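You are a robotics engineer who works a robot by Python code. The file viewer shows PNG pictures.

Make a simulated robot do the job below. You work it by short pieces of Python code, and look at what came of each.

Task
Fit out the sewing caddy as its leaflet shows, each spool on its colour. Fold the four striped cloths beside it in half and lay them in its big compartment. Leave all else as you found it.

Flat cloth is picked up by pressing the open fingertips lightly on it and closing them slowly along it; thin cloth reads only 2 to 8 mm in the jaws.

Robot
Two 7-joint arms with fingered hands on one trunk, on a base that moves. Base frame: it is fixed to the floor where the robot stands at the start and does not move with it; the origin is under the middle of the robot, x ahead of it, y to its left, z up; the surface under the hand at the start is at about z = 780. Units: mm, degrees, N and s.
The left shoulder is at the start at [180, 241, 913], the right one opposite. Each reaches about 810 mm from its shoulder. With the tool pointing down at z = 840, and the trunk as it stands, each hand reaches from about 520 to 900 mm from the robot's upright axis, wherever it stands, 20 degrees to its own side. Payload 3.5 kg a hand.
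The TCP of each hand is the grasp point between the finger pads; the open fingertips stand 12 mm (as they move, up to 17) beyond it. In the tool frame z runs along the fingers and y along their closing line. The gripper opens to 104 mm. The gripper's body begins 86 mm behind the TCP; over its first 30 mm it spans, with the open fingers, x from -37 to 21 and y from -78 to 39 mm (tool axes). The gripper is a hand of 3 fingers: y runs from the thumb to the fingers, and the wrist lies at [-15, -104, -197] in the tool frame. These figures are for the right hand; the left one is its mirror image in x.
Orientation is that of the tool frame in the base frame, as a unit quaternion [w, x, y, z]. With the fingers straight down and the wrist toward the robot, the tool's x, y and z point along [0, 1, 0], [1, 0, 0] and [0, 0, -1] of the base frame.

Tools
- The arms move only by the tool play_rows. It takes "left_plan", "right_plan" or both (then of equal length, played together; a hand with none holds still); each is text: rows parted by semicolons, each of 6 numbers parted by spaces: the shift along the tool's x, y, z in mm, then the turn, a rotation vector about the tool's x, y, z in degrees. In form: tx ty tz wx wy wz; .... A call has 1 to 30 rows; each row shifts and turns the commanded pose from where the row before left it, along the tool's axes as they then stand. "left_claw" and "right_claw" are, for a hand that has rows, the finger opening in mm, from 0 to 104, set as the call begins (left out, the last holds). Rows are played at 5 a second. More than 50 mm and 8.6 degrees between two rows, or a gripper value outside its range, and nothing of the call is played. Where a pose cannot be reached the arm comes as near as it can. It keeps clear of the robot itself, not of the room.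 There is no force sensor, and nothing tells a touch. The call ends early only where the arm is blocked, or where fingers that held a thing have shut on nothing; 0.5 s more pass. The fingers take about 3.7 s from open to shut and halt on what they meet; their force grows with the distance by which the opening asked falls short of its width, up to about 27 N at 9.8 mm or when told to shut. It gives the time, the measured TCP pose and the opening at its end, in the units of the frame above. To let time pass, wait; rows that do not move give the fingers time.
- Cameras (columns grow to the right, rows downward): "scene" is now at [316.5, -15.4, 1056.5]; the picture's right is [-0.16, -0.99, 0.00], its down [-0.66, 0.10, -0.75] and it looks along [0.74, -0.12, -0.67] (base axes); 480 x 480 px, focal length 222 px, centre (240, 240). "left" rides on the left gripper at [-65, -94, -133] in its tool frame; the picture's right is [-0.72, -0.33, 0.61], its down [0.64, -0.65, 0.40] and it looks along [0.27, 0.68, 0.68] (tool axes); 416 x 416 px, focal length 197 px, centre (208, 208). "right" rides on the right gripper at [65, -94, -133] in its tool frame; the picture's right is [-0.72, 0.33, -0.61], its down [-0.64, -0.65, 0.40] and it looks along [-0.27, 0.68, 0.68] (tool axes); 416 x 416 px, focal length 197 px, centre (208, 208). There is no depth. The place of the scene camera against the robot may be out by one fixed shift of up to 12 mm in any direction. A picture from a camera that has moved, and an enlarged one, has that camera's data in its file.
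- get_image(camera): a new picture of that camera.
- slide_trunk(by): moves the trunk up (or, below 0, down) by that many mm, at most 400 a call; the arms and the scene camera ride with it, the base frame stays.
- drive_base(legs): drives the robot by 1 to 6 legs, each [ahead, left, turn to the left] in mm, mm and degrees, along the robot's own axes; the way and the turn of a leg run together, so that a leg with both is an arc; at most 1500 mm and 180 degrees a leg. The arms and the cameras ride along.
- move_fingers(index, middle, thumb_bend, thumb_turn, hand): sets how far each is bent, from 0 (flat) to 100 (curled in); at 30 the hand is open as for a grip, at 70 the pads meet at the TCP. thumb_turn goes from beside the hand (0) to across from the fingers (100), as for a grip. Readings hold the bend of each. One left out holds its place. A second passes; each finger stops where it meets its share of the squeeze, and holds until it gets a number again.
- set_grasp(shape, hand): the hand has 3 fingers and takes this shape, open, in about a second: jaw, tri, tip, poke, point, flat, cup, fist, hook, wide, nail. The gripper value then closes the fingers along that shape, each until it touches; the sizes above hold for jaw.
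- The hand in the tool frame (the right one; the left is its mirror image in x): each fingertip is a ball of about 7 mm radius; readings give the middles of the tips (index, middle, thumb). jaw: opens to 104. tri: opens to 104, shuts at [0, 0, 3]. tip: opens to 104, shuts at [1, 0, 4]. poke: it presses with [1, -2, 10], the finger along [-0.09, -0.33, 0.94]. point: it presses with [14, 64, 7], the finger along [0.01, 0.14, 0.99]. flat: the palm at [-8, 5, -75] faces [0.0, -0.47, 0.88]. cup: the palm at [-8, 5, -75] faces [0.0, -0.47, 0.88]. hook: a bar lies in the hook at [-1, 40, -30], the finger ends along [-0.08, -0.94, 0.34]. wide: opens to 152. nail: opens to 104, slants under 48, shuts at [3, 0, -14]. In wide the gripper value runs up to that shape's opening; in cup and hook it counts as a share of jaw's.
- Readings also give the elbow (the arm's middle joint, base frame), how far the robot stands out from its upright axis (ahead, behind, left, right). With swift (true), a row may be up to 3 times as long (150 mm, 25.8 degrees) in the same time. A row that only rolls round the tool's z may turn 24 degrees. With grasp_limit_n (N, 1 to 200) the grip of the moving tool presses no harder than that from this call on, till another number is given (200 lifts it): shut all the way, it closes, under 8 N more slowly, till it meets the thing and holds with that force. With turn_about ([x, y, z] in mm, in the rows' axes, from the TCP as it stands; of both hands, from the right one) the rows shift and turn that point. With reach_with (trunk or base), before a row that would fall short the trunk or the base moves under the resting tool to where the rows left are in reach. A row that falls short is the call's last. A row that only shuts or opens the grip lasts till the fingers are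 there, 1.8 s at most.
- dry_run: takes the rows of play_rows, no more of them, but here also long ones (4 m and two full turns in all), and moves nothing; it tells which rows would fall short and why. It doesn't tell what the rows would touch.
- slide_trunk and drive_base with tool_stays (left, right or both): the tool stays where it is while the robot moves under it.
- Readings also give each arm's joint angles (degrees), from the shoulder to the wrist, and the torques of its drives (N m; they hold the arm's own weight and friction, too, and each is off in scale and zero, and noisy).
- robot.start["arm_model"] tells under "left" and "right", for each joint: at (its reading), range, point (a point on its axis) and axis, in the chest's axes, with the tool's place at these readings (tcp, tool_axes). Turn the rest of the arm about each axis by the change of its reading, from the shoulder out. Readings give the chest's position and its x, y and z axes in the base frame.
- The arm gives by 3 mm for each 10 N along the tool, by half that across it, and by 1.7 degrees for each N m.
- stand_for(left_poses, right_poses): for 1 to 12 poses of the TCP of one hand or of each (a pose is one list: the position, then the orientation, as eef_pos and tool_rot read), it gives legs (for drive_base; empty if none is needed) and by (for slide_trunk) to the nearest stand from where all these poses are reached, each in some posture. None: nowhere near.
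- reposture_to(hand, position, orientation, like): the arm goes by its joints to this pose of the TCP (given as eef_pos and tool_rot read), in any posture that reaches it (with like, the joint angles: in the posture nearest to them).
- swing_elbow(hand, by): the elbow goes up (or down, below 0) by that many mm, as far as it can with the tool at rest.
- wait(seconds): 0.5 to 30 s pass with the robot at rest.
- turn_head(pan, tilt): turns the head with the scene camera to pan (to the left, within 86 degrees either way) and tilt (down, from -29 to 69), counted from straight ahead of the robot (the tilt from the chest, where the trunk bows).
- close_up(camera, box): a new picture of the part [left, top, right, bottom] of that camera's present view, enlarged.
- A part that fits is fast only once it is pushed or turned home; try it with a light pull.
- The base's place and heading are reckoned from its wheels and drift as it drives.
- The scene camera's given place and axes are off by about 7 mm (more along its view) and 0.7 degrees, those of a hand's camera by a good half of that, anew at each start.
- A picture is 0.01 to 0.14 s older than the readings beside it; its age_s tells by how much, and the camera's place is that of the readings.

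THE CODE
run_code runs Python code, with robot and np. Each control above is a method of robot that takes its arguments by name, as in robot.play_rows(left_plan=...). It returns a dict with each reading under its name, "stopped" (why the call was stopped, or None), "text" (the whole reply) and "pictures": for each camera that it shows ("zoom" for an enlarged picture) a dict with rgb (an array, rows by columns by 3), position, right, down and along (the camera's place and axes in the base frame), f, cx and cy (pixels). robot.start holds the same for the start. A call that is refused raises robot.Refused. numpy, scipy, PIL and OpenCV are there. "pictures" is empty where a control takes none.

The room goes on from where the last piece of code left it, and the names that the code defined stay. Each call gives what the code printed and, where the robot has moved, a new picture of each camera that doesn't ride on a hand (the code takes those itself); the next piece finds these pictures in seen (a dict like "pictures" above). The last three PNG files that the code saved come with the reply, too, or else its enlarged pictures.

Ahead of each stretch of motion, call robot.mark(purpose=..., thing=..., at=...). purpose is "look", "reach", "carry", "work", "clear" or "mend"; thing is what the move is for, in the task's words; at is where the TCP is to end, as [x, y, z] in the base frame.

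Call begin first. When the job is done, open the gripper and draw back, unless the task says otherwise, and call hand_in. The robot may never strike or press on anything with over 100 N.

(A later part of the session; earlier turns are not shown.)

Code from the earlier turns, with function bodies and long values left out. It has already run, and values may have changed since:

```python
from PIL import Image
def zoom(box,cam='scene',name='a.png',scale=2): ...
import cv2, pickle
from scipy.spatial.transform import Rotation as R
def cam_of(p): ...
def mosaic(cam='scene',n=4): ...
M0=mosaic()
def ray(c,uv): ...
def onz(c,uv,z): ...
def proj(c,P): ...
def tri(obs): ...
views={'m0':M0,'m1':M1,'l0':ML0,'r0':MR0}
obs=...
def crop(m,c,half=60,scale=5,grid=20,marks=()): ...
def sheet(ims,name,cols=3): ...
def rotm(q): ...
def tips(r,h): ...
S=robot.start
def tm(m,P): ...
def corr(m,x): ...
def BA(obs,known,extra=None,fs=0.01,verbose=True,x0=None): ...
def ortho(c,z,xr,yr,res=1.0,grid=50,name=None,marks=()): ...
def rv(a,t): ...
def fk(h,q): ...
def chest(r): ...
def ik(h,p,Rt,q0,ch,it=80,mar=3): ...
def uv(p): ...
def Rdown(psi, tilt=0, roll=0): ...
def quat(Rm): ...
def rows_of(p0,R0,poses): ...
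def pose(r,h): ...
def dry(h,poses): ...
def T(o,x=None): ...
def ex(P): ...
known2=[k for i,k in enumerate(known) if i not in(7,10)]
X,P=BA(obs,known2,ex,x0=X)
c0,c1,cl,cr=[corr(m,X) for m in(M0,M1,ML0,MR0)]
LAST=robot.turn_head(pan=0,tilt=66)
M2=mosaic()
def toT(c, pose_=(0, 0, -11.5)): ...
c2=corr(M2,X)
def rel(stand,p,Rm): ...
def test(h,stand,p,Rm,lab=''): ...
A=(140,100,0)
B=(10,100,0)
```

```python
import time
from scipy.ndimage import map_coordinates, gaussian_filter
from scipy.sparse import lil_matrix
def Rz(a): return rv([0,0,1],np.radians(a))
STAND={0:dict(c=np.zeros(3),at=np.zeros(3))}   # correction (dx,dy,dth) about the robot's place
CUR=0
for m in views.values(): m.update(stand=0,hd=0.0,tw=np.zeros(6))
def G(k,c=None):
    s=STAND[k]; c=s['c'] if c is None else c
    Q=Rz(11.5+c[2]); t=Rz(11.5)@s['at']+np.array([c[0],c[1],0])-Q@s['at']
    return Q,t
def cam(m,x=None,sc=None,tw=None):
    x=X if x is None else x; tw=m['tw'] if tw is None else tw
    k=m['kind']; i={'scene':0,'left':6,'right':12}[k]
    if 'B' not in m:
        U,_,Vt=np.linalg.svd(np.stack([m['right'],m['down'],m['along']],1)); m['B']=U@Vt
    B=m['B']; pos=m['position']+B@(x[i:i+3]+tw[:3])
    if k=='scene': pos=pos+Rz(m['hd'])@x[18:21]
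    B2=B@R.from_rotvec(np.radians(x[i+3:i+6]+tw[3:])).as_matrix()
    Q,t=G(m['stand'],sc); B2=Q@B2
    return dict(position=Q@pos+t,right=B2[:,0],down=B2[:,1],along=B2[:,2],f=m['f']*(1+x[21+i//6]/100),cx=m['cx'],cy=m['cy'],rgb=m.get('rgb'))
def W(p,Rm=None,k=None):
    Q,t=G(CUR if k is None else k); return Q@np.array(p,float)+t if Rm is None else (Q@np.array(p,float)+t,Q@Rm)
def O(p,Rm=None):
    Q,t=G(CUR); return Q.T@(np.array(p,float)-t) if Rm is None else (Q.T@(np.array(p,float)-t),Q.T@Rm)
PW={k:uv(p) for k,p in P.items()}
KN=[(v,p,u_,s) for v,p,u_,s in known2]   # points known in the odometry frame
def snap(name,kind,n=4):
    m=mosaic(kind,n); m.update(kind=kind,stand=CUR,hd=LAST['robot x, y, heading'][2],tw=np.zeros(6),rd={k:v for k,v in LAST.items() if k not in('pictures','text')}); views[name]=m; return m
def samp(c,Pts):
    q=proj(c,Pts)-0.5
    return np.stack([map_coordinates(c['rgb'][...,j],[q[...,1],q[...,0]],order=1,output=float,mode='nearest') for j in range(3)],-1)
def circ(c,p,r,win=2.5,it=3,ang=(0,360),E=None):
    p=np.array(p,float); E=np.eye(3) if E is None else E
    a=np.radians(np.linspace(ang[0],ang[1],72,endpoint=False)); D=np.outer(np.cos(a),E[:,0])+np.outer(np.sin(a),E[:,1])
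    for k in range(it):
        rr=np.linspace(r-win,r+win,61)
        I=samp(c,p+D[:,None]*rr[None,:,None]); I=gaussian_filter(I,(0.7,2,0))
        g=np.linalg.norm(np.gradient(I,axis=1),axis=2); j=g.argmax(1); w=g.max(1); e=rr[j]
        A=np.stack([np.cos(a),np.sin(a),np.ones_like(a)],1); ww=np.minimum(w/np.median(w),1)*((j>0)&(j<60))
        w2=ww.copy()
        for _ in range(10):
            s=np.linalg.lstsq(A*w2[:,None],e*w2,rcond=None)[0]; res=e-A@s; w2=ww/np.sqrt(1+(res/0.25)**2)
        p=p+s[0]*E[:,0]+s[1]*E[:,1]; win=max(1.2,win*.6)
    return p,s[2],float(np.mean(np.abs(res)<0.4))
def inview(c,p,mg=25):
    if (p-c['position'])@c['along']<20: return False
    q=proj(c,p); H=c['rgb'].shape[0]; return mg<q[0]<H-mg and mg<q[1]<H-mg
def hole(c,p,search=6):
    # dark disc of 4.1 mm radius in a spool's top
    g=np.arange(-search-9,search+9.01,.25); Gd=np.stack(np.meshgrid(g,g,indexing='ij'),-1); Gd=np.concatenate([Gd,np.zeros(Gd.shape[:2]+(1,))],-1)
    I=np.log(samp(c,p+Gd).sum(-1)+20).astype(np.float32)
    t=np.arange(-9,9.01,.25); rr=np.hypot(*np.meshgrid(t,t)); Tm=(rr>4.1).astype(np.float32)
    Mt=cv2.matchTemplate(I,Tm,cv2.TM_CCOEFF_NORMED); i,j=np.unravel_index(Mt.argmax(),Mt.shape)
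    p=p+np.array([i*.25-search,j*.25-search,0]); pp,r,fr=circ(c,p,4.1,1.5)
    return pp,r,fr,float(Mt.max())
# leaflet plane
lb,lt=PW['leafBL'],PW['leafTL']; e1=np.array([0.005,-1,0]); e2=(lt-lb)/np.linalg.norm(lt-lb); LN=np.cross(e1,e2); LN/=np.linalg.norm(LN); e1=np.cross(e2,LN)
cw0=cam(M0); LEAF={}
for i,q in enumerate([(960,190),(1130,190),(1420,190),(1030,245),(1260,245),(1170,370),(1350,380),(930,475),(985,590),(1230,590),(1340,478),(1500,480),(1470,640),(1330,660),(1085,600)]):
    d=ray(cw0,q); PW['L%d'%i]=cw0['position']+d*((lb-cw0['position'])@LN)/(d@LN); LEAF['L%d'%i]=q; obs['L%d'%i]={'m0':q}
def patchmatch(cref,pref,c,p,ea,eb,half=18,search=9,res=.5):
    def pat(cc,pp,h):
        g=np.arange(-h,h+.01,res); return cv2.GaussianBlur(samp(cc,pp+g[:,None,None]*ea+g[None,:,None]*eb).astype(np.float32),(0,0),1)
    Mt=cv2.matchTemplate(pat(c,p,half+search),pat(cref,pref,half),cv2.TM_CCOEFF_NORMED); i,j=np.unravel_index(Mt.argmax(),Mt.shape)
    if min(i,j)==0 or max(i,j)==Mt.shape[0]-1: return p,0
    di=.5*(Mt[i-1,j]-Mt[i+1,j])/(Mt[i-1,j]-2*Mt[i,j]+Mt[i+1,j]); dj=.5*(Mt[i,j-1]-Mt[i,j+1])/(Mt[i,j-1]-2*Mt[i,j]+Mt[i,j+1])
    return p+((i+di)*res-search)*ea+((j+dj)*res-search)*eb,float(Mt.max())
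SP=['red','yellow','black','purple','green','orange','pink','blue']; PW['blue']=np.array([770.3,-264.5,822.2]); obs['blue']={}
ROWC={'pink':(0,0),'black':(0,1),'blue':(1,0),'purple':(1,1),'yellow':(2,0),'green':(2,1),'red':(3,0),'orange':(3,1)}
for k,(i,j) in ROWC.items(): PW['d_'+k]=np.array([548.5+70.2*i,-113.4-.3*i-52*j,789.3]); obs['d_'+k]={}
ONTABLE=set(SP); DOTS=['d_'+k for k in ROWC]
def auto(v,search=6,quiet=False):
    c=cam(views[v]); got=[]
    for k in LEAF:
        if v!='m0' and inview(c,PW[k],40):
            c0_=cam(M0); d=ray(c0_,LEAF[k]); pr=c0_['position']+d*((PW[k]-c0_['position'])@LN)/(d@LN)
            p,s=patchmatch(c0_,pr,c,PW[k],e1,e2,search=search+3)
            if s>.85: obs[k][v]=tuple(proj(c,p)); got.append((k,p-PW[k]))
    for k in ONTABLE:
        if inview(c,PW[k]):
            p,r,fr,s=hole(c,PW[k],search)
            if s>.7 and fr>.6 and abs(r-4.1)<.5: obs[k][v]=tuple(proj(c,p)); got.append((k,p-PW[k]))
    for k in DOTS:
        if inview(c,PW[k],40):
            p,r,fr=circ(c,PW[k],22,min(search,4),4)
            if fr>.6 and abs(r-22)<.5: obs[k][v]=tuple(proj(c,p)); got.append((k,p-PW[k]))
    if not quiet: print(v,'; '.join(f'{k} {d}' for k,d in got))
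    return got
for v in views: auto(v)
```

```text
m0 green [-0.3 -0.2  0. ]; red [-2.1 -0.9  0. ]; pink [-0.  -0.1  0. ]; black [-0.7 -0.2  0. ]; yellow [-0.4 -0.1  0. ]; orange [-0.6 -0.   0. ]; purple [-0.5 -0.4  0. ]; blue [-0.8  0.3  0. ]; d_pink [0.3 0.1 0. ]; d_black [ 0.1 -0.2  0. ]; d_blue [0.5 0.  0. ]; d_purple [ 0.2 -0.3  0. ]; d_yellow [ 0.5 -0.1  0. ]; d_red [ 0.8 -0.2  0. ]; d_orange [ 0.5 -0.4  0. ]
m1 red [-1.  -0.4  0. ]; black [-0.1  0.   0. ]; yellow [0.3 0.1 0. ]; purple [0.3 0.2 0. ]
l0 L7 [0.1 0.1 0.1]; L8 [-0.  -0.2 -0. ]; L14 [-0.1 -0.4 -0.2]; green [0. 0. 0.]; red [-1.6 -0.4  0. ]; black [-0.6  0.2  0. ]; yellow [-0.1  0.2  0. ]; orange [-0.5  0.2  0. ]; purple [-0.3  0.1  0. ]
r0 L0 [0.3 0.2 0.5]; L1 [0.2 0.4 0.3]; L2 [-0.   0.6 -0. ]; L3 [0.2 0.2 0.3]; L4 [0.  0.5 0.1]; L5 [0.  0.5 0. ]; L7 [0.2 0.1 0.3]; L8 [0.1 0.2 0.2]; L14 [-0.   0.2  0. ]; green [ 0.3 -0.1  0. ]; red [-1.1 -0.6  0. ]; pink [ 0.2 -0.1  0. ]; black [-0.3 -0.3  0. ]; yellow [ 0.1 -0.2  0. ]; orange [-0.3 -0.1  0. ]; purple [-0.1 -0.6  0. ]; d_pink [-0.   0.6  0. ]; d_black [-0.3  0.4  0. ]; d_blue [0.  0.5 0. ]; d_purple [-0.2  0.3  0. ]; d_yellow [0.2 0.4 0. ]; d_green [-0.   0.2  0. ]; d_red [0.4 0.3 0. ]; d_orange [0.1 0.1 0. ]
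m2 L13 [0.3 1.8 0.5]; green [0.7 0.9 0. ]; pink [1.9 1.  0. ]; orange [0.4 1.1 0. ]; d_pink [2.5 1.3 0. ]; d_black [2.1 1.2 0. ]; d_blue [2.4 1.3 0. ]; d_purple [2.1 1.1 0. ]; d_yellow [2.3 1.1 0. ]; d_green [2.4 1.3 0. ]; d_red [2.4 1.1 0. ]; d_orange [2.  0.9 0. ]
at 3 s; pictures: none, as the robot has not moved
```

```python
SIG=np.array([7,7,12,.7,.7,.7, 4,4,9,.4,.4,.4, 4,4,9,.4,.4,.4, 6,6,6, .01,.01,.01])
GROUPS=[(('red','yellow','black','purple','green','orange','pink','blue'),.2),(('ribNL','ribNR','ribFL','ribFR'),.3),(('p_pink','p_black','p_blue','p_yellow','p_green','p_purple'),.3),(tuple('d_'+k for k in ROWC)+('rackFL','rackNL'),.2),(('divNT','divFT'),.7),(('blNL','blNR','pkNL','pkNR','orcFR'),2)]
EXTRA=[]
def BA2(verbose=1,use=None):
    global X
    vs=[v for v in views if any(v in o for o in obs.values()) and (use is None or v in use)]
    names=[k for k in obs if sum(v in vs for v in obs[k])>=2 or (any(k in g for g,_ in GROUPS) and any(v in vs for v in obs[k]))]
    sts=sorted({views[v]['stand'] for v in vs}-{0})
    n0=24; n1=n0+3*len(sts); n2=n1+6*len(vs); ni={k:i for i,k in enumerate(names)}
    z0=np.r_[X,np.ravel([STAND[s]['c'] for s in sts]),np.ravel([views[v]['tw'] for v in vs]),np.ravel([PW[k] for k in names])]
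    VO={v:([ni[k] for k in names if v in obs[k]],np.array([obs[k][v] for k in names if v in obs[k]],float).reshape(-1,2)) for v in vs}
    VS={v:np.array([[WT.get((k,v),1.0)]*2 for k in names if v in obs[k]]).reshape(-1,2) for v in vs}
    gs=[([ni[k] for k in g if k in ni],s) for g,s in GROUPS]; gs=[(g,s) for g,s in gs if len(g)>1]
    def f(z,dep=None,det=None):
        x=z[:24];Pp=z[n2:].reshape(-1,3); r=[x/SIG,z[n0:n1]/np.tile([30,30,3],len(sts))]
        if dep is not None: dep+=[[i] for i in range(n1)]
        for j,v in enumerate(vs):
            m=views[v]; tw=z[n1+6*j:n1+6*j+6]; si=sts.index(m['stand']) if m['stand'] else None
            sc=z[n0+3*si:n0+3*si+3] if si is not None else None
            c=cam(m,x,sc,tw); r.append(tw/(np.array([.4]*3+[.06]*3) if m['kind']=='scene' else np.array([.5]*3+[.1]*3)))
            idx,q=VO[v]; e=proj(c,Pp[idx])-q; r.append((e/VS[v]).ravel())
            if det is not None: det[v]={names[i]:e[a] for a,i in enumerate(idx)}
            base=list(range(24))+list(range(n1+6*j,n1+6*j+6))+([] if si is None else list(range(n0+3*si,n0+3*si+3)))
            if dep is not None:
                dep+=[[n1+6*j+i] for i in range(6)]
                for i in idx: dep+=[base+list(range(n2+3*i,n2+3*i+3))]*2
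            for (vv,p,u_,s) in KN:
                if vv==v:
                    Q,t=G(m['stand'],sc); e=proj(c,Q@p+t)-u_; r.append(e/s)
                    if dep is not None: dep+=[base]*2
                    if det is not None: det[v]['known%d'%len(det[v])]=e
        for g,s in gs:
            zz=Pp[g,2]; r.append((zz-zz.mean())/s)
            if dep is not None: dep+=[[n2+3*i+2 for i in g]]*len(g)
        for ks,fn in EXTRA:
            if all(k in ni for k in ks):
                e=np.atleast_1d(fn(*[Pp[ni[k]] for k in ks])); r.append(e)
                if dep is not None: dep+=[[n2+3*ni[k]+a for k in ks for a in range(3)]]*len(e)
        return np.concatenate(r)
    dep=[]; r0=f(z0,dep); Sp=lil_matrix((len(r0),len(z0)),dtype=int)
    for i,d in enumerate(dep): Sp[i,d]=1
    from scipy.optimize._numdiff import approx_derivative,group_columns
    grp=group_columns(Sp); z=z0.copy()
    for it in range(12):
        r=f(z); J=approx_derivative(f,z,method='2-point',abs_step=1e-4,sparsity=(Sp,grp)).toarray(); w=1/np.sqrt(np.sqrt(1+(r/1.5)**2)) ; 
        Jw=J*w[:,None]; H=Jw.T@Jw+1e-6*np.eye(len(z)); dz=-np.linalg.solve(H,Jw.T@(r*w)); z+=dz
        if np.abs(dz).max()<.01: break
    X=z[:24].copy()
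    for i,s in enumerate(sts): STAND[s]['c']=z[n0+3*i:n0+3*i+3].copy()
    for j,v in enumerate(vs): views[v]['tw']=z[n1+6*j:n1+6*j+6].copy()
    for k in names: PW[k]=z[n2+3*ni[k]:n2+3*ni[k]+3].copy()
    det={}; r=f(z,det=det); sd=np.sqrt(np.diag(np.linalg.inv(H)))
    if verbose:
        print('rms',round(float(np.sqrt(np.mean(r**2))),2),'X',np.array2string(X[:21],precision=2)); print({s:np.round(STAND[s]['c'],2).tolist() for s in sts})
        for k in('ribFL','ribNL','pink','red'):
            if k in ni: print(k,PW[k],'sd',sd[n2+3*ni[k]:n2+3*ni[k]+3])
        for v in vs:
            bad={k:np.round(e,1).tolist() for k,e in det[v].items() if np.linalg.norm(e)>2.5}
            if bad or verbose>1: print(v,len(det[v]),np.array2string(views[v]['tw'],precision=2),bad)
WT={}
EXTRA.append((('tabNL','pink'),lambda a,b:(a[2]-b[2]+40)/2))
EXTRA.append((('d_pink','pink'),lambda a,b:(a[2]-b[2]+34)/1))
t0=time.time(); BA2(2); print(time.time()-t0)

# ---- motion helpers (world = table axes) ----
CMD={h:pose(LAST,h) for h in('left','right')}   # commanded pose, odometry frame
def now(h): return W(*pose(LAST,h))
def cmdw(h): return W(*CMD[h])
def curve(p0,R0,wps,blend=40):
    pts=[np.array(p0,float)]+[np.array(p,float) for p,_ in wps]; Rs=[R0]+[r_ for _,r_ in wps]
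    def at(i,s): return pts[i]+(pts[i+1]-pts[i])*s, Rs[i]@R.from_rotvec(s*R.from_matrix(Rs[i].T@Rs[i+1]).as_rotvec()).as_matrix()
    n=len(pts)-1; L=[max(np.linalg.norm(pts[i+1]-pts[i]),1e-6) for i in range(n)]
    b=[0]+[min(blend,.45*L[i-1],.45*L[i]) for i in range(1,n)]+[0]; out=[]
    for i in range(n):
        for s in np.linspace(b[i]/L[i],1-b[i+1]/L[i],40): out.append(at(i,s))
        if i<n-1:
            for s in np.linspace(0,1,22)[1:-1]:
                pa,Ra=at(i,1-(1-s)*b[i+1]/L[i]); pb,Rb=at(i+1,s*b[i+1]/L[i+1])
                out.append((pa+(pb-pa)*s,Ra@R.from_rotvec(s*R.from_matrix(Ra.T@Rb).as_rotvec()).as_matrix()))
    return out
def cost(cv,v,w):
    d=[max(np.linalg.norm(cv[i+1][0]-cv[i][0])/v,np.degrees(np.linalg.norm(R.from_matrix(cv[i][1].T@cv[i+1][1]).as_rotvec()))/w) for i in range(len(cv)-1)]
    return np.r_[0,np.cumsum(d)]
def prof(n):
    w=np.ones(n)
    if n>=3: w[0]=.55; w[-1]=.4
    if n>=6: w[-2]=.75
    return w
def sample(cv,cs,n):
    w=prof(n); out=[]
    for s in np.cumsum(w)/w.sum()*cs[-1]:
        i=min(max(np.searchsorted(cs,s)-1,0),len(cv)-2); a=0 if cs[i+1]==cs[i] else min(1,(s-cs[i])/(cs[i+1]-cs[i]))
        out.append((cv[i][0]+(cv[i+1][0]-cv[i][0])*a,cv[i][1]@R.from_rotvec(a*R.from_matrix(cv[i][1].T@cv[i+1][1]).as_rotvec()).as_matrix()))
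    out[-1]=cv[-1]
    return out
def plan(way,v=40,w=7.5,blend=40,nmin=1):
    cvs={h:curve(*cmdw(h),wp,blend) for h,wp in way.items()}; cs={h:cost(cv,v,w) for h,cv in cvs.items()}
    tot=max(c[-1] for c in cs.values()); n=nmin
    while prof(n).sum()<tot: n+=1
    return {h:sample(cvs[h],cs[h],n) for h in way}
def show(r):
    s=f"t {r['t']} stop {r['stopped']}"
    for h in('left','right'):
        p,Rm=W(*pose(r,h)); pc,Rc=cmdw(h)
        s+=f"\n {h} {p} err {p-pc} {np.degrees(R.from_matrix(Rm@Rc.T).as_rotvec())} open {r[h+'_opening']} q {np.round(r[h+'_joint angles']).astype(int).tolist()}"
    extra=[l for l in r['text'].split('\n') if l.split(':')[0] not in KEYS]
    print(s,*extra)
KEYS={l.split(':')[0] for l in S['text'].split('\n')}
def play(pl,claw={},check=False,quiet=False,**kw):
    global LAST
    po={h:[O(*x) for x in ps] for h,ps in pl.items()}; n=len(next(iter(po.values())))
    if check:
        for a in [po]:
            st=max(1,int(np.ceil(n/30))); d=robot.dry_run(**{h+'_plan':rows_of(*CMD[h],(ps[::-1][::st])[::-1]) for h,ps in po.items()})
            print(n,'rows:',[l for l in d['text'].split('\n') if 'fingertips' not in l]); return 'short' not in d['text']
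    for a in range(0,n,30):
        args={h+'_plan':rows_of(*CMD[h],ps[a:a+30]) for h,ps in po.items()}
        if a==0: args.update({h+'_claw':float(c) for h,c in claw.items()})
        LAST=robot.play_rows(**args,**kw)
        for h,ps in po.items(): CMD[h]=ps[a:a+30][-1]
        if LAST['stopped'] or 'short' in LAST['text']:
            show(LAST); print(LAST['text'])
            for h in po: CMD[h]=pose(LAST,h)
            raise RuntimeError('stopped')
    if not quiet: show(LAST)
    return LAST
def go(way,claw={},v=40,w=7.5,blend=40,nmin=1,check=False,**kw):
    pl=plan(way,v,w,blend,nmin)
    if check: return play(pl,check=True)
    return play(pl,claw,**kw)
def grip(claw,n=1,**kw): return play({h:[cmdw(h)]*n for h in claw},claw,**kw)
def mark(purpose,thing,p): robot.mark(purpose=purpose,thing=thing,at=[round(float(a),1) for a in O(p)])
def basew():
    x,y,hd=LAST['robot x, y, heading']; p=W([x,y,0]); return np.array([p[0],p[1],hd+11.5+STAND[CUR]['c'][2]])
def legto(goal,frm=None):
    b=basew() if frm is None else np.array(frm,float); d=(Rz(-b[2])@np.array([goal[0]-b[0],goal[1]-b[1],0]))[:2]; th=np.radians(goal[2]-b[2])
    if abs(th)>1e-4: d=np.linalg.solve(np.array([[np.sin(th),-(1-np.cos(th))],[1-np.cos(th),np.sin(th)]])/th,d)
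    return [float(d[0]),float(d[1]),float(np.degrees(th))]
def drive(*goals,**kw):
    global LAST,CUR
    legs=[];frm=None
    for g in goals: legs.append(legto(g,frm)); frm=g
    old={h:pose(LAST,h) for h in CMD}
    LAST=robot.drive_base(legs=legs,**kw)
    x,y,hd=LAST['robot x, y, heading']; at=np.array([x,y,0.]); pw=W(at); c=STAND[CUR]['c']
    k=max(STAND)+1; d=pw-Rz(11.5)@at; STAND[k]=dict(at=at,c=np.array([d[0],d[1],c[2]])); CUR=k
    for h in CMD: CMD[h]=pose(LAST,h)
    show(LAST); print('base',basew(),LAST['chest position'],LAST['stands out'])
print(legto((140,100,0)),basew())
```

```text
rms 0.34 X [ -1.34   8.99   2.84  -0.74  -0.22  -0.52   0.35   0.33 -10.25  -0.    -0.16  -0.16   2.58  -1.34   4.58  -0.09   0.05   0.03  -9.04  -1.29   3.98]
{}
ribFL [718.  201.9 821.7] sd [1.9 0.7 1. ]
ribNL [436.7 204.2 821.6] sd [0.9 0.7 1. ]
pink [490.  -10.6 822.3] sd [1.  0.5 1. ]
red [965.4 396.3 822.3] sd [3.7 1.9 1. ]
m0 50 [-0.05 -0.25 -0.13  0.   -0.   -0.03] {'known48': [1.5, -2.1], 'known49': [1.0, -3.7]}
m1 21 [-0.04  0.21  0.2  -0.01  0.    0.  ] {'known18': [-1.6, 2.0], 'known20': [3.9, 3.7]}
l0 27 [ 0.01  0.01 -0.03 -0.   -0.01 -0.01] {'known25': [-1.0, 2.7]}
r0 47 [ 0.04 -0.02  0.01 -0.01  0.    0.  ] {}
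m2 12 [ 0.09  0.06 -0.06 -0.    0.    0.02] {}
0.17696642875671387
[150.98934706667902, 87.46901943743823, -11.5] [-1.2 -2.  11.5]
at 3 s; pictures: none, as the robot has not moved
```

```python
mark('reach','divider',(955,187,826))
LAST=robot.turn_head(pan=0,tilt=42)
drive((135,100,0))
snap('m3','scene'); snap('l1','left'); snap('r1','right')
for v in('m3','l1','r1'): auto(v,10)
Image.fromarray(views['m3']['rgb']).resize((1200,1200),Image.LANCZOS).save('a.png')
```

```text
t 10.1 stop stopped in leg 1: the robot was blocked (the scanner: something stands in the base's way); the commanded pose is now the measured one
 left [584.3 306.4 987. ] err [0. 0. 0.] [0. 0. 0.] open 103.8 q [159, 54, -74, 122, 103, -105, 71]
 right [ 570.2  -89.7 1018. ] err [0. 0. 0.] [0. 0. 0.] open 103.8 q [163, 48, -72, 118, -72, 109, -106] stopped in leg 1: the robot was blocked (the scanner: something stands in the base's way); the commanded pose is now the measured one
base [113.4  87.6   1.3] [289.9, 33.5, 922.1] [550.0, 240.0, 530.0, 510.0]
m3 L0 [-0.2 -2.  -0.4]; L1 [-0.2 -2.4 -0.4]; L2 [-0.2 -3.3 -0.4]; L3 [-0.2 -2.1 -0.4]; L4 [-0.3 -2.7 -0.5]; L5 [-0.4 -2.4 -0.6]; L6 [-0.5 -4.5 -0.8]; L7 [-0.4 -1.6 -0.8]; L8 [-0.6 -1.6 -1. ]; L9 [-0.8 -3.8 -1.5]; L10 [-0.7 -4.5 -1.2]; L11 [-0.7 -5.8 -1.3]; L12 [-1.1 -5.7 -2. ]; L13 [-0.8 -2.8 -1.5]; L14 [-0.6 -1.8 -1.1]; green [-2.6 -1.2  0. ]; red [-2.2 -2.   0. ]; pink [-2.5 -0.6  0. ]; black [-2.2 -1.4  0. ]; yellow [-1.9 -1.5  0. ]; orange [-2.6 -1.1  0. ]; purple [-1.6 -1.4  0. ]; blue [-3.8 -0.8  0. ]; d_pink [-2.9 -0.8  0. ]; d_black [-3.1 -0.7  0. ]; d_blue [-2.9 -0.9  0. ]; d_purple [-3.  -0.9  0. ]; d_yellow [-3. -1.  0.]; d_green [-3.4 -1.3  0. ]; d_red [-3.1 -1.2  0. ]; d_orange [-3.2 -1.1  0. ]
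l1 L7 [-0.4 -3.2 -0.8]; L8 [-0.6 -3.3 -1. ]; L9 [-1.3 -7.  -2.3]; L14 [-0.6 -3.6 -1.1]; green [-2.  -2.6  0. ]; red [-1.3 -3.   0. ]; black [-1.6 -2.5  0. ]; yellow [-1.3 -2.7  0. ]; purple [-0.9 -2.6  0. ]
r1 L0 [-0.1 -2.5 -0.2]; L1 [-0.2 -2.8 -0.3]; L2 [-0.2 -3.3 -0.4]; L3 [-0.2 -2.6 -0.4]; L4 [-0.2 -3.  -0.4]; L5 [-0.2 -2.8 -0.4]; L6 [-0.9 -3.6 -1.6]; L7 [-0.3 -2.3 -0.5]; L8 [-0.4 -2.4 -0.7]; L9 [-1.2 -3.1 -2.2]; L14 [-0.5 -2.5 -0.9]; green [-1.5 -2.4  0. ]; red [-0.9 -2.6  0. ]; pink [-1.8 -1.9  0. ]; black [-1.2 -2.4  0. ]; yellow [-1.  -2.4  0. ]; orange [-1.7 -2.3  0. ]; d_pink [-2.2 -2.   0. ]; d_black [-2.3 -1.9  0. ]; d_blue [-2.2 -2.1  0. ]; d_purple [-2.3 -2.   0. ]; d_yellow [-2.2 -2.1  0. ]; d_green [-2.6 -2.4  0. ]; d_red [-2.2 -2.3  0. ]; d_orange [-2.3 -2.3  0. ]
at 10 s; pictures: scene, a.png
```

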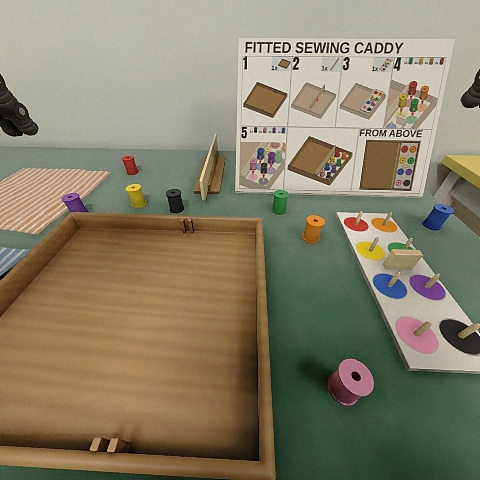

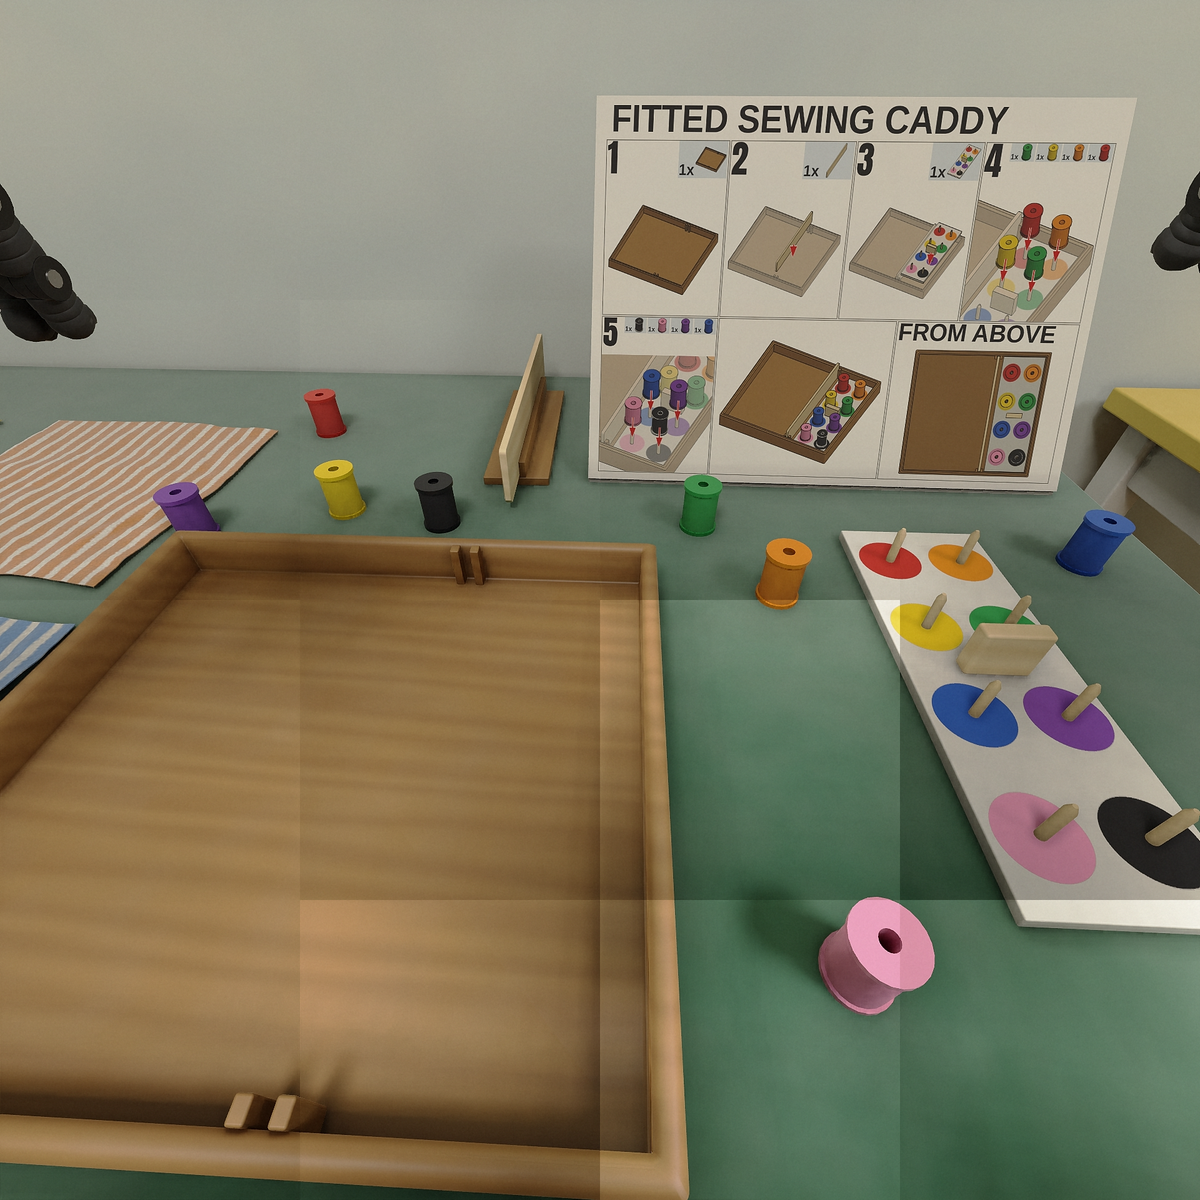

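```python
BA2(1)
def ocrop(c,p,half=20,res=.1,marks=(),grid=10):
    return ortho(c,p[2],(p[0]-half,p[0]+half),(p[1]-half,p[1]+half),res,grid=grid,marks=marks)
RIB=['ribFL','ribFR','ribNL','ribNR']
ims=[]
for v in('m3','l1','r1'):
    c=cam(views[v])
    for a,b in(('ribFL','ribFR'),('ribNL','ribNR')):
        m=(PW[a]+PW[b])/2
        if inview(c,m): ims.append(crop(views[v],proj(c,m),60,5,10,marks=[proj(c,PW[a]),proj(c,PW[b])])); print(v,proj(c,PW[a]),proj(c,PW[b]))
c=cam(views['m3']); ims.append(crop(views['m3'],proj(c,PW['divNT'])+[0,30],60,5,10,marks=[proj(c,PW['divNT']),proj(c,PW['divNB'])]))
sheet(ims,'a.png')
print(basew(),PW['divNT'],PW['divFT'])
for tilt,u_ in((25,930),(30,940),(35,950),(40,960)):
    p,Rm=O((u_,187,826),Rdown(-89.2,tilt)); q,e,pts=ik('left',p,Rm,LAST['left_joint angles'],chest(LAST)); print(tilt,u_,round(e,1),q)
```

```text
rms 0.3 X [ -1.41   9.03   3.15  -0.73  -0.25  -0.53   0.28   0.3  -10.43  -0.04  -0.19  -0.17   2.41  -1.37   4.56  -0.09   0.02   0.04  -9.11  -1.73   4.26]
{1: [2.01, 0.34, 0.13]}
ribFL [718.1 202.  821.6] sd [1.7 0.6 0.9]
ribNL [436.7 204.1 821.6] sd [0.8 0.7 0.9]
pink [490.2 -10.7 822.2] sd [0.9 0.5 0.9]
red [965.6 396.7 822.2] sd [2.9 1.5 1. ]
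m0 55 [-0.16 -0.16 -0.2  -0.01 -0.01 -0.02] {'known53': [1.3, -2.3], 'known54': [1.0, -3.9]}
m1 21 [-0.08  0.22  0.2  -0.01 -0.    0.  ] {'known18': [-1.7, 2.1], 'known20': [3.8, 3.7]}
l0 27 [ 0.09 -0.1   0.02  0.02  0.01 -0.01] {'known25': [-0.9, 2.8]}
m3 [728.2 878. ] [759.5 879. ]
m3 [ 383.1 1776.7] [ 451.6 1780.7]
l1 [1149.1  710.4] [1174.7  690.6]
r1 [151.  424.5] [180.1 449.7]
[115.4  87.9   1.4] [819.9 184.6 839.4] [1107.8  188.1  839.7]
25 930 0.1 [123.    6.8 -73.6  26.9 106.6 -70.4 -81.4]
30 940 0.2 [121.6  10.6 -74.5  35.  105.2 -64.5 -80.1]
35 950 0.1 [120.6  13.1 -75.5  40.4 103.9 -58.9 -80. ]
40 960 0.1 [119.7  15.1 -76.9  44.6 102.9 -53.2 -80.6]
at 10 s; pictures: a.png
```

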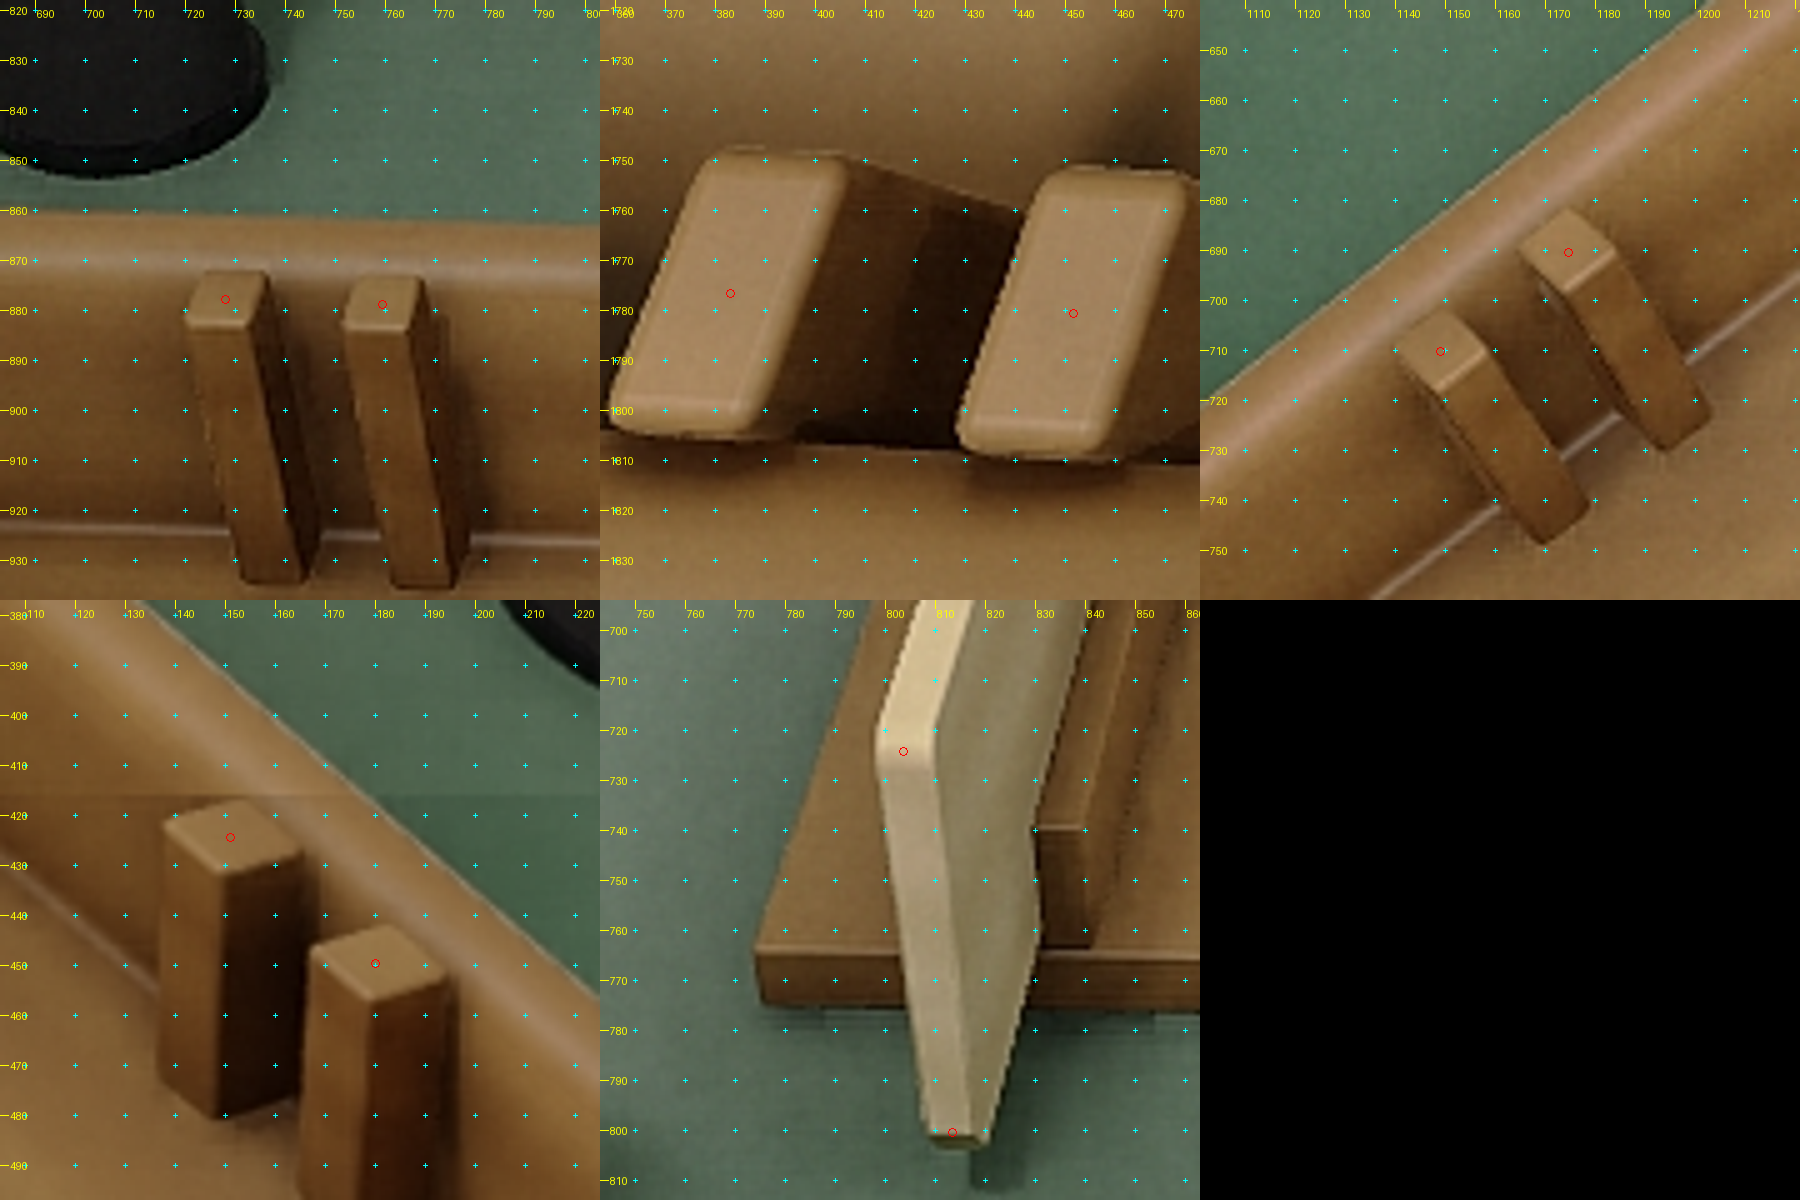

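```python
obs['ribFL'].update(m3=(728.5,877.7),l1=(1149.3,710),r1=(151.5,424)); obs['ribFR'].update(m3=(760,878.7),l1=(1174.7,690.2),r1=(180.3,449.4))
obs['ribNL'].update(m3=(384,1776)); obs['ribNR'].update(m3=(452,1780)); obs['divNT']['m3']=(803.8,724.5); obs['divNB']['m3']=(813.5,800.7)
Rdiv=Rdown(-89.3,35)
way={'left':[((830,215,935),Rdown(-70,27)),((935,186,868),Rdiv)]}
if go(way,check=True,w=6.5):
    mark('reach','divider',(948,186.2,825))
    go(way,{'left':32},w=6.5,blend=80)
    snap('m4','scene'); snap('l2','left')
    for v in('m4','l2'): auto(v,6)
    Image.fromarray(views['l2']['rgb']).resize((1200,1200),Image.LANCZOS).save('a.png')
    print(LAST['left_fingertips'],LAST['chest position'])
```

```text
17 rows: ['every row is in reach']
t 13.9 stop None
 left [934.4 186.5 867.5] err [-0.6  0.5 -0.5] [-0.1  0.2  0.1] open 32.9 q [122, 15, -70, 45, 98, -64, -74]
 right [ 572.5  -88.  1018.1] err [-0.2  0.3  0.1] [0. 0. 0.] open 103.8 q [163, 48, -72, 118, -72, 109, -106] left joints allow a turn about the tool's z of: [10.0, -170.0]
m4 L0 [-0.1  0.3 -0.1]; L1 [-0.1  0.3 -0.1]; L2 [-0.1  0.3 -0.2]; L3 [-0.1  0.3 -0.1]; L4 [-0.1  0.3 -0.2]; L5 [-0.1  0.4 -0.2]; L6 [-0.1  0.3 -0.2]; L7 [-0.1  0.4 -0.1]; L8 [-0.1  0.4 -0.2]; L9 [-0.1  0.3 -0.2]; L10 [-0.1  0.3 -0.2]; L11 [-0.1  0.3 -0.2]; L12 [-0.1  0.4 -0.1]; L13 [-0.1  0.3 -0.2]; L14 [-0.1  0.4 -0.1]; green [-0.2  0.4  0. ]; red [-0.5  0.3  0. ]; pink [-0.2  0.4  0. ]; black [-0.3  0.4  0. ]; yellow [-0.3  0.4  0. ]; orange [-0.2  0.4  0. ]; purple [-0.2  0.4  0. ]; blue [-0.5  0.6  0. ]; d_pink [-0.2  0.4  0. ]; d_black [-0.2  0.4  0. ]; d_blue [-0.3  0.4  0. ]; d_purple [-0.3  0.4  0. ]; d_yellow [-0.2  0.4  0. ]; d_green [-0.4  0.3  0. ]; d_red [-0.3  0.4  0. ]; d_orange [-0.3  0.4  0. ]
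l2 L2 [-1.4  5.6 -2.3]; L4 [-1.2  4.8 -2.1]; L5 [-0.8  4.2 -1.3]; L6 [-0.8  5.4 -1.4]; L8 [-0.1  3.3 -0.2]; L9 [-0.2  4.2 -0.4]; L10 [-0.5  4.1 -0.9]; L11 [-0.5  4.8 -0.9]; L12 [-0.2  3.9 -0.3]; L13 [-0.2  3.3 -0.4]; L14 [-0.1  3.5 -0.2]; green [0.7 3.4 0. ]; blue [0.2 5.5 0. ]; d_red [0.6 3.6 0. ]; d_orange [0.5 3.8 0. ]
[[-5.9, 23.1, 4.2], [10.9, 22.4, 3.8], [0.2, -23.2, 2.7]] [289.6, 33.7, 922.6]
at 14 s; pictures: scene, a.png
```

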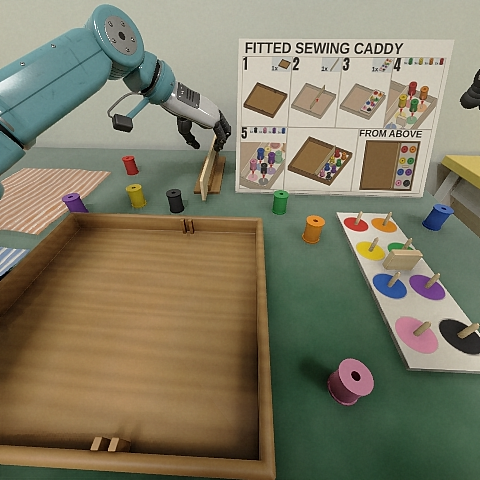

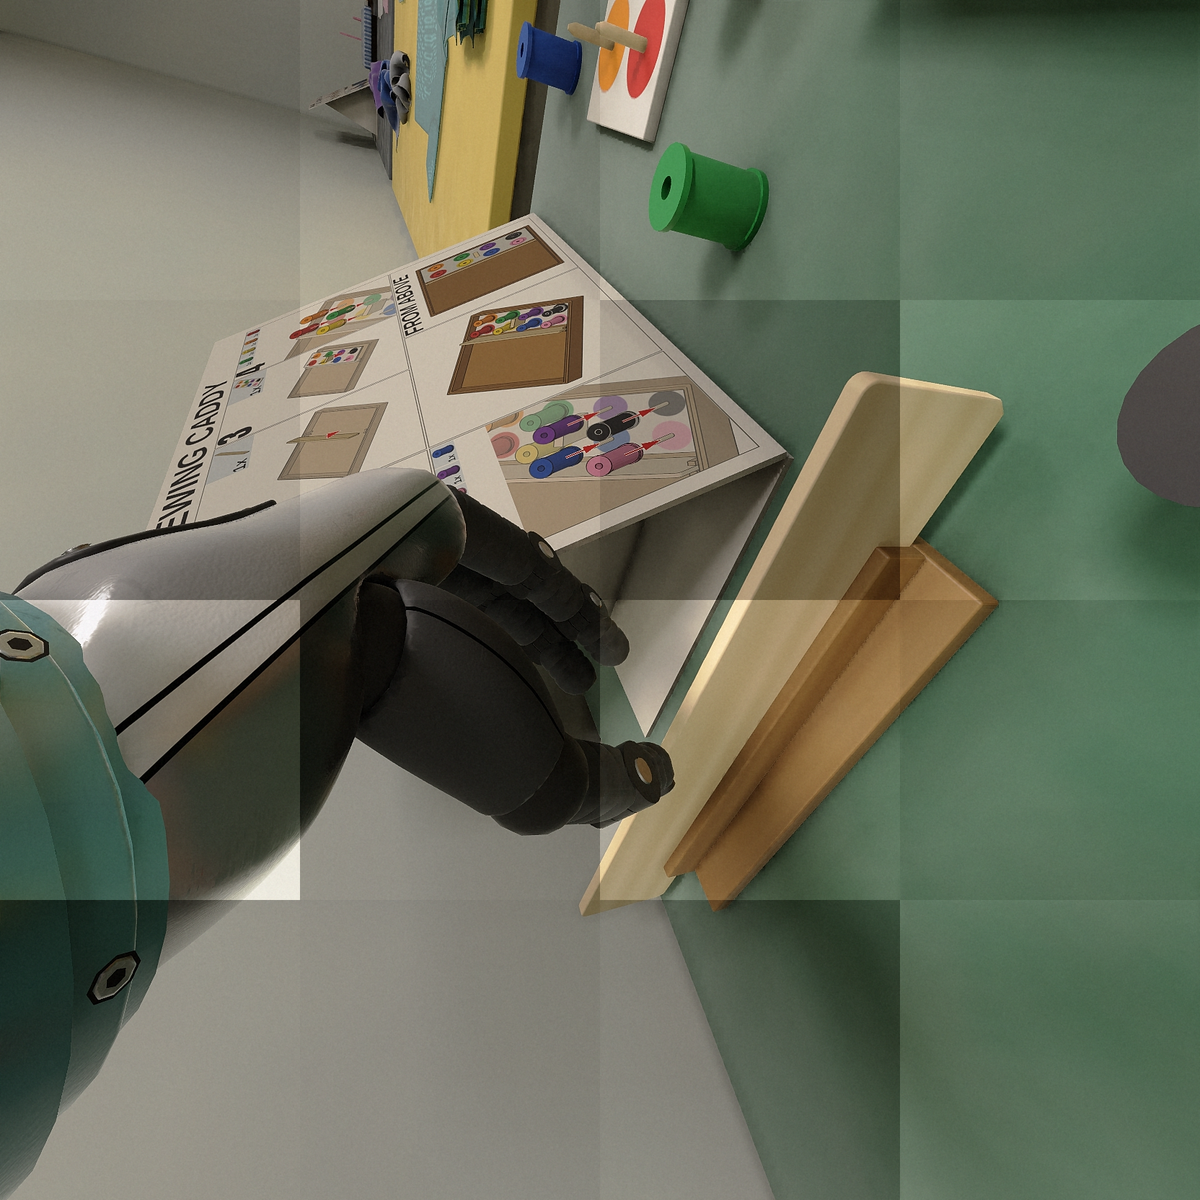

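```python
BA2(1)
c=cam(views['l2']); c4=cam(views['m4'])
def tipsw(h,r=None):
    r=LAST if r is None else r
    return np.array([W(p) for p in tips(r,h)])
sheet([crop(views['l2'],proj(c,PW[k]),50,6,10,marks=[proj(c,PW[k])]) for k in('divNT','divNB','divFT')]+[crop(views['m4'],proj(c4,now('left')[0]),75,4,20,marks=tm(c4,tipsw('left'))),crop(views['l2'],proj(c,now('left')[0]),150,2,20,marks=tm(c,tipsw('left')))],'a.png')
print([ (k,PW[k],proj(c,PW[k])) for k in('divNT','divNB','divFT')])
```

```text
rms 0.28 X [ -1.45   9.1    3.54  -0.74  -0.26  -0.52  -0.22   0.14 -10.25  -0.08  -0.21  -0.15   2.6   -1.25   4.88  -0.07   0.02   0.06  -9.16  -1.85   4.48]
{1: [2.25, 0.38, 0.13]}
ribFL [719.3 202.3 821. ] sd [1.  0.5 0.6]
ribNL [437.2 204.5 820.9] sd [0.5 0.5 0.7]
pink [490.7 -10.8 821.5] sd [0.6 0.4 0.6]
red [967.3 397.5 821.5] sd [1.7 1.1 0.6]
m0 55 [-0.13 -0.12 -0.21 -0.01 -0.01 -0.01] {'known53': [1.8, -3.3], 'known54': [1.6, -4.9]}
m1 21 [-0.07  0.19  0.15 -0.   -0.    0.  ] {'known20': [3.7, 3.7]}
l0 27 [ 0.23 -0.09  0.05  0.03  0.02 -0.01] {'known25': [0.4, 3.0]}
[('divNT', array([821.2, 184.9, 838.7]), array([1201.9,  501.3])), ('divNB', array([823.3, 185.2, 793.4]), array([1378.1,  547. ])), ('divFT', array([1109.8,  188.5,  839. ]), array([ 804.2, 1263. ]))]
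at 14 s; pictures: a.png
```

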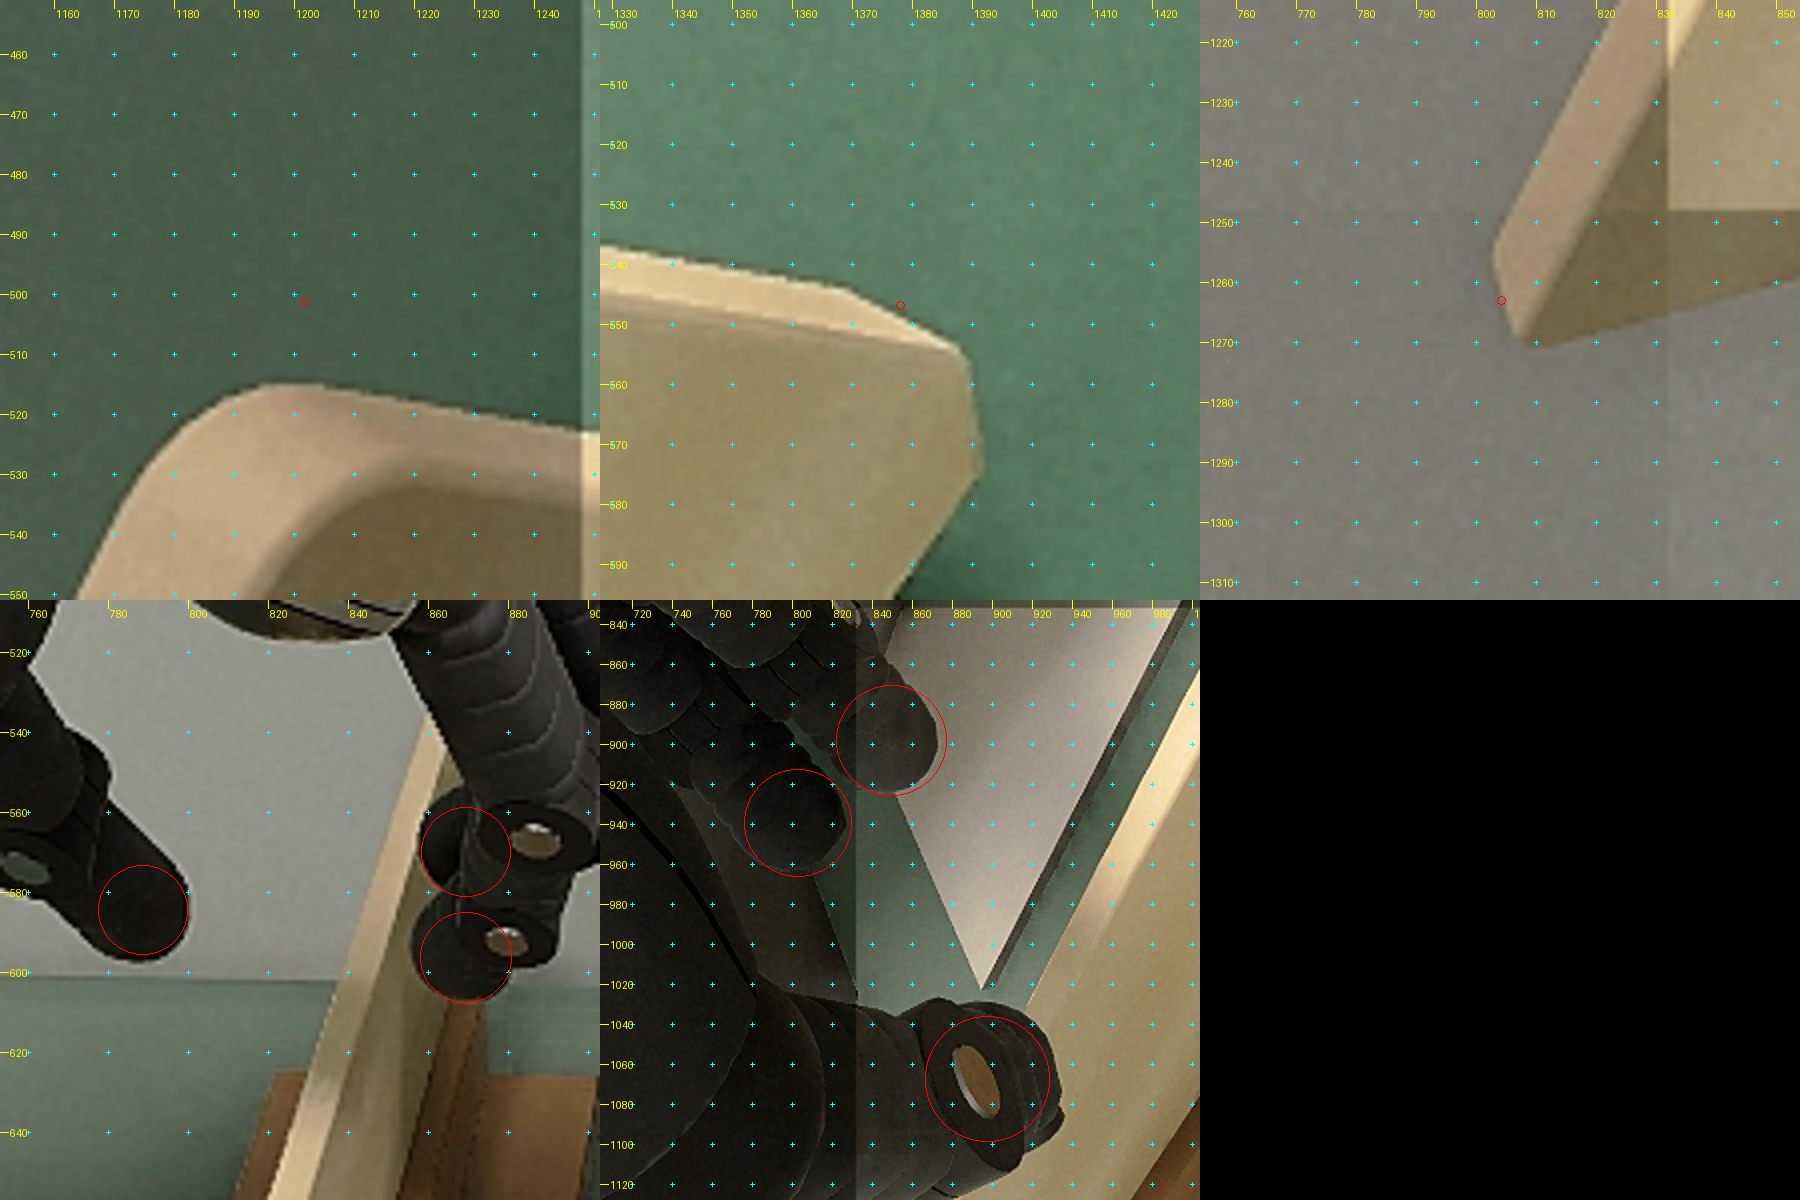

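```python
obs['divNB']['l2']=(1378,549.5); obs['divFT']['l2']=(805.3,1261.5)
del obs['divNT']
tl_=tips(LAST,'left')
KN+=[('m4',tl_[2],(788,585),1.5),('m4',tl_[0],(868,596),1.5),('l2',tl_[0],(846,897),2.5),('l2',tl_[1],(801,937),2.5)]
BA2(1); print(PW['divNB'],PW['divFT'])
a,b=PW['divNB'],PW['divFT']; vv=a[1]+(b[1]-a[1])*(950-a[0])/(b[0]-a[0]); yaw=np.degrees(np.arctan2(b[1]-a[1],b[0]-a[0])); print(vv,yaw)
Rdiv=Rdown(-90+yaw,35)
go({'left':[((950.4,vv-0.4,827.3),Rdiv)]},v=16)
grip({'left':0},2,grasp_limit_n=20)
print(LAST['left_fingertips'],LAST['left_bend'])
snap('l3','left'); snap('m5','scene')
sheet([crop(views['m5'],(830,670),150,3,20),Image.fromarray(views['l3']['rgb']).resize((900,900),Image.LANCZOS)],'a.png')
```

```text
rms 0.29 X [ -1.35   9.11   3.75  -0.75  -0.25  -0.51  -0.14   0.33 -10.01  -0.07  -0.21  -0.14   2.75  -1.2    5.01  -0.09   0.01   0.06  -9.27  -1.75   4.47]
{1: [2.44, 0.41, 0.13]}
ribFL [719.8 202.4 820.5] sd [0.8 0.4 0.5]
ribNL [437.4 204.7 820.4] sd [0.5 0.5 0.6]
pink [491.  -11.  820.9] sd [0.5 0.4 0.5]
red [968.2 397.8 820.9] sd [1.4 0.9 0.5]
m0 54 [-0.15 -0.14 -0.22 -0.01 -0.01 -0.02] {'known52': [1.9, -4.3], 'known53': [1.6, -5.9]}
m1 20 [-0.07  0.16  0.13 -0.   -0.01  0.01] {'known19': [3.6, 3.2]}
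l0 26 [ 0.13 -0.18  0.04  0.04  0.02 -0.01] {'known24': [0.5, 2.9]}
r0 46 [ 0.25  0.04  0.15 -0.    0.02 -0.  ] {'known45': [-1.3, -2.5]}
l2 19 [-0.01  0.07 -0.02 -0.04 -0.02  0.  ] {'known17': [3.2, -0.1]}
[824.3 185.4 792.6] [1110.2  188.3  838.4]
186.6792551566553 0.5919204032319187
t 15.2 stop None
 left [949.9 186.6 826.5] err [-0.5  0.3 -0.8] [0.  0.1 0.2] open 32.9 q [118, 12, -69, 40, 98, -61, -79]
 right [ 572.9  -88.2 1018.1] err [-0.1  0.1  0.1] [0. 0. 0.] open 103.8 q [163, 48, -72, 118, -72, 109, -106] left joints allow a turn about the tool's z of: [10.0, -30.0]
t 17.6 stop None
 left [949.8 186.5 826.4] err [-0.6  0.2 -0.9] [0.  0.1 0.2] open 1.2 q [118, 12, -69, 40, 98, -61, -80]
 right [ 573.1  -88.3 1018. ] err [0. 0. 0.] [0. 0. 0.] open 103.8 q [163, 48, -72, 118, -72, 109, -106] left joints allow a turn about the tool's z of: [10.0, -30.0]
[[-1.8, 5.7, 2.7], [11.7, 4.2, 3.4], [-0.2, -10.9, 2.4]] [71.0, 71.0, 67.0, 100.0]
at 18 s; pictures: scene, a.png
```

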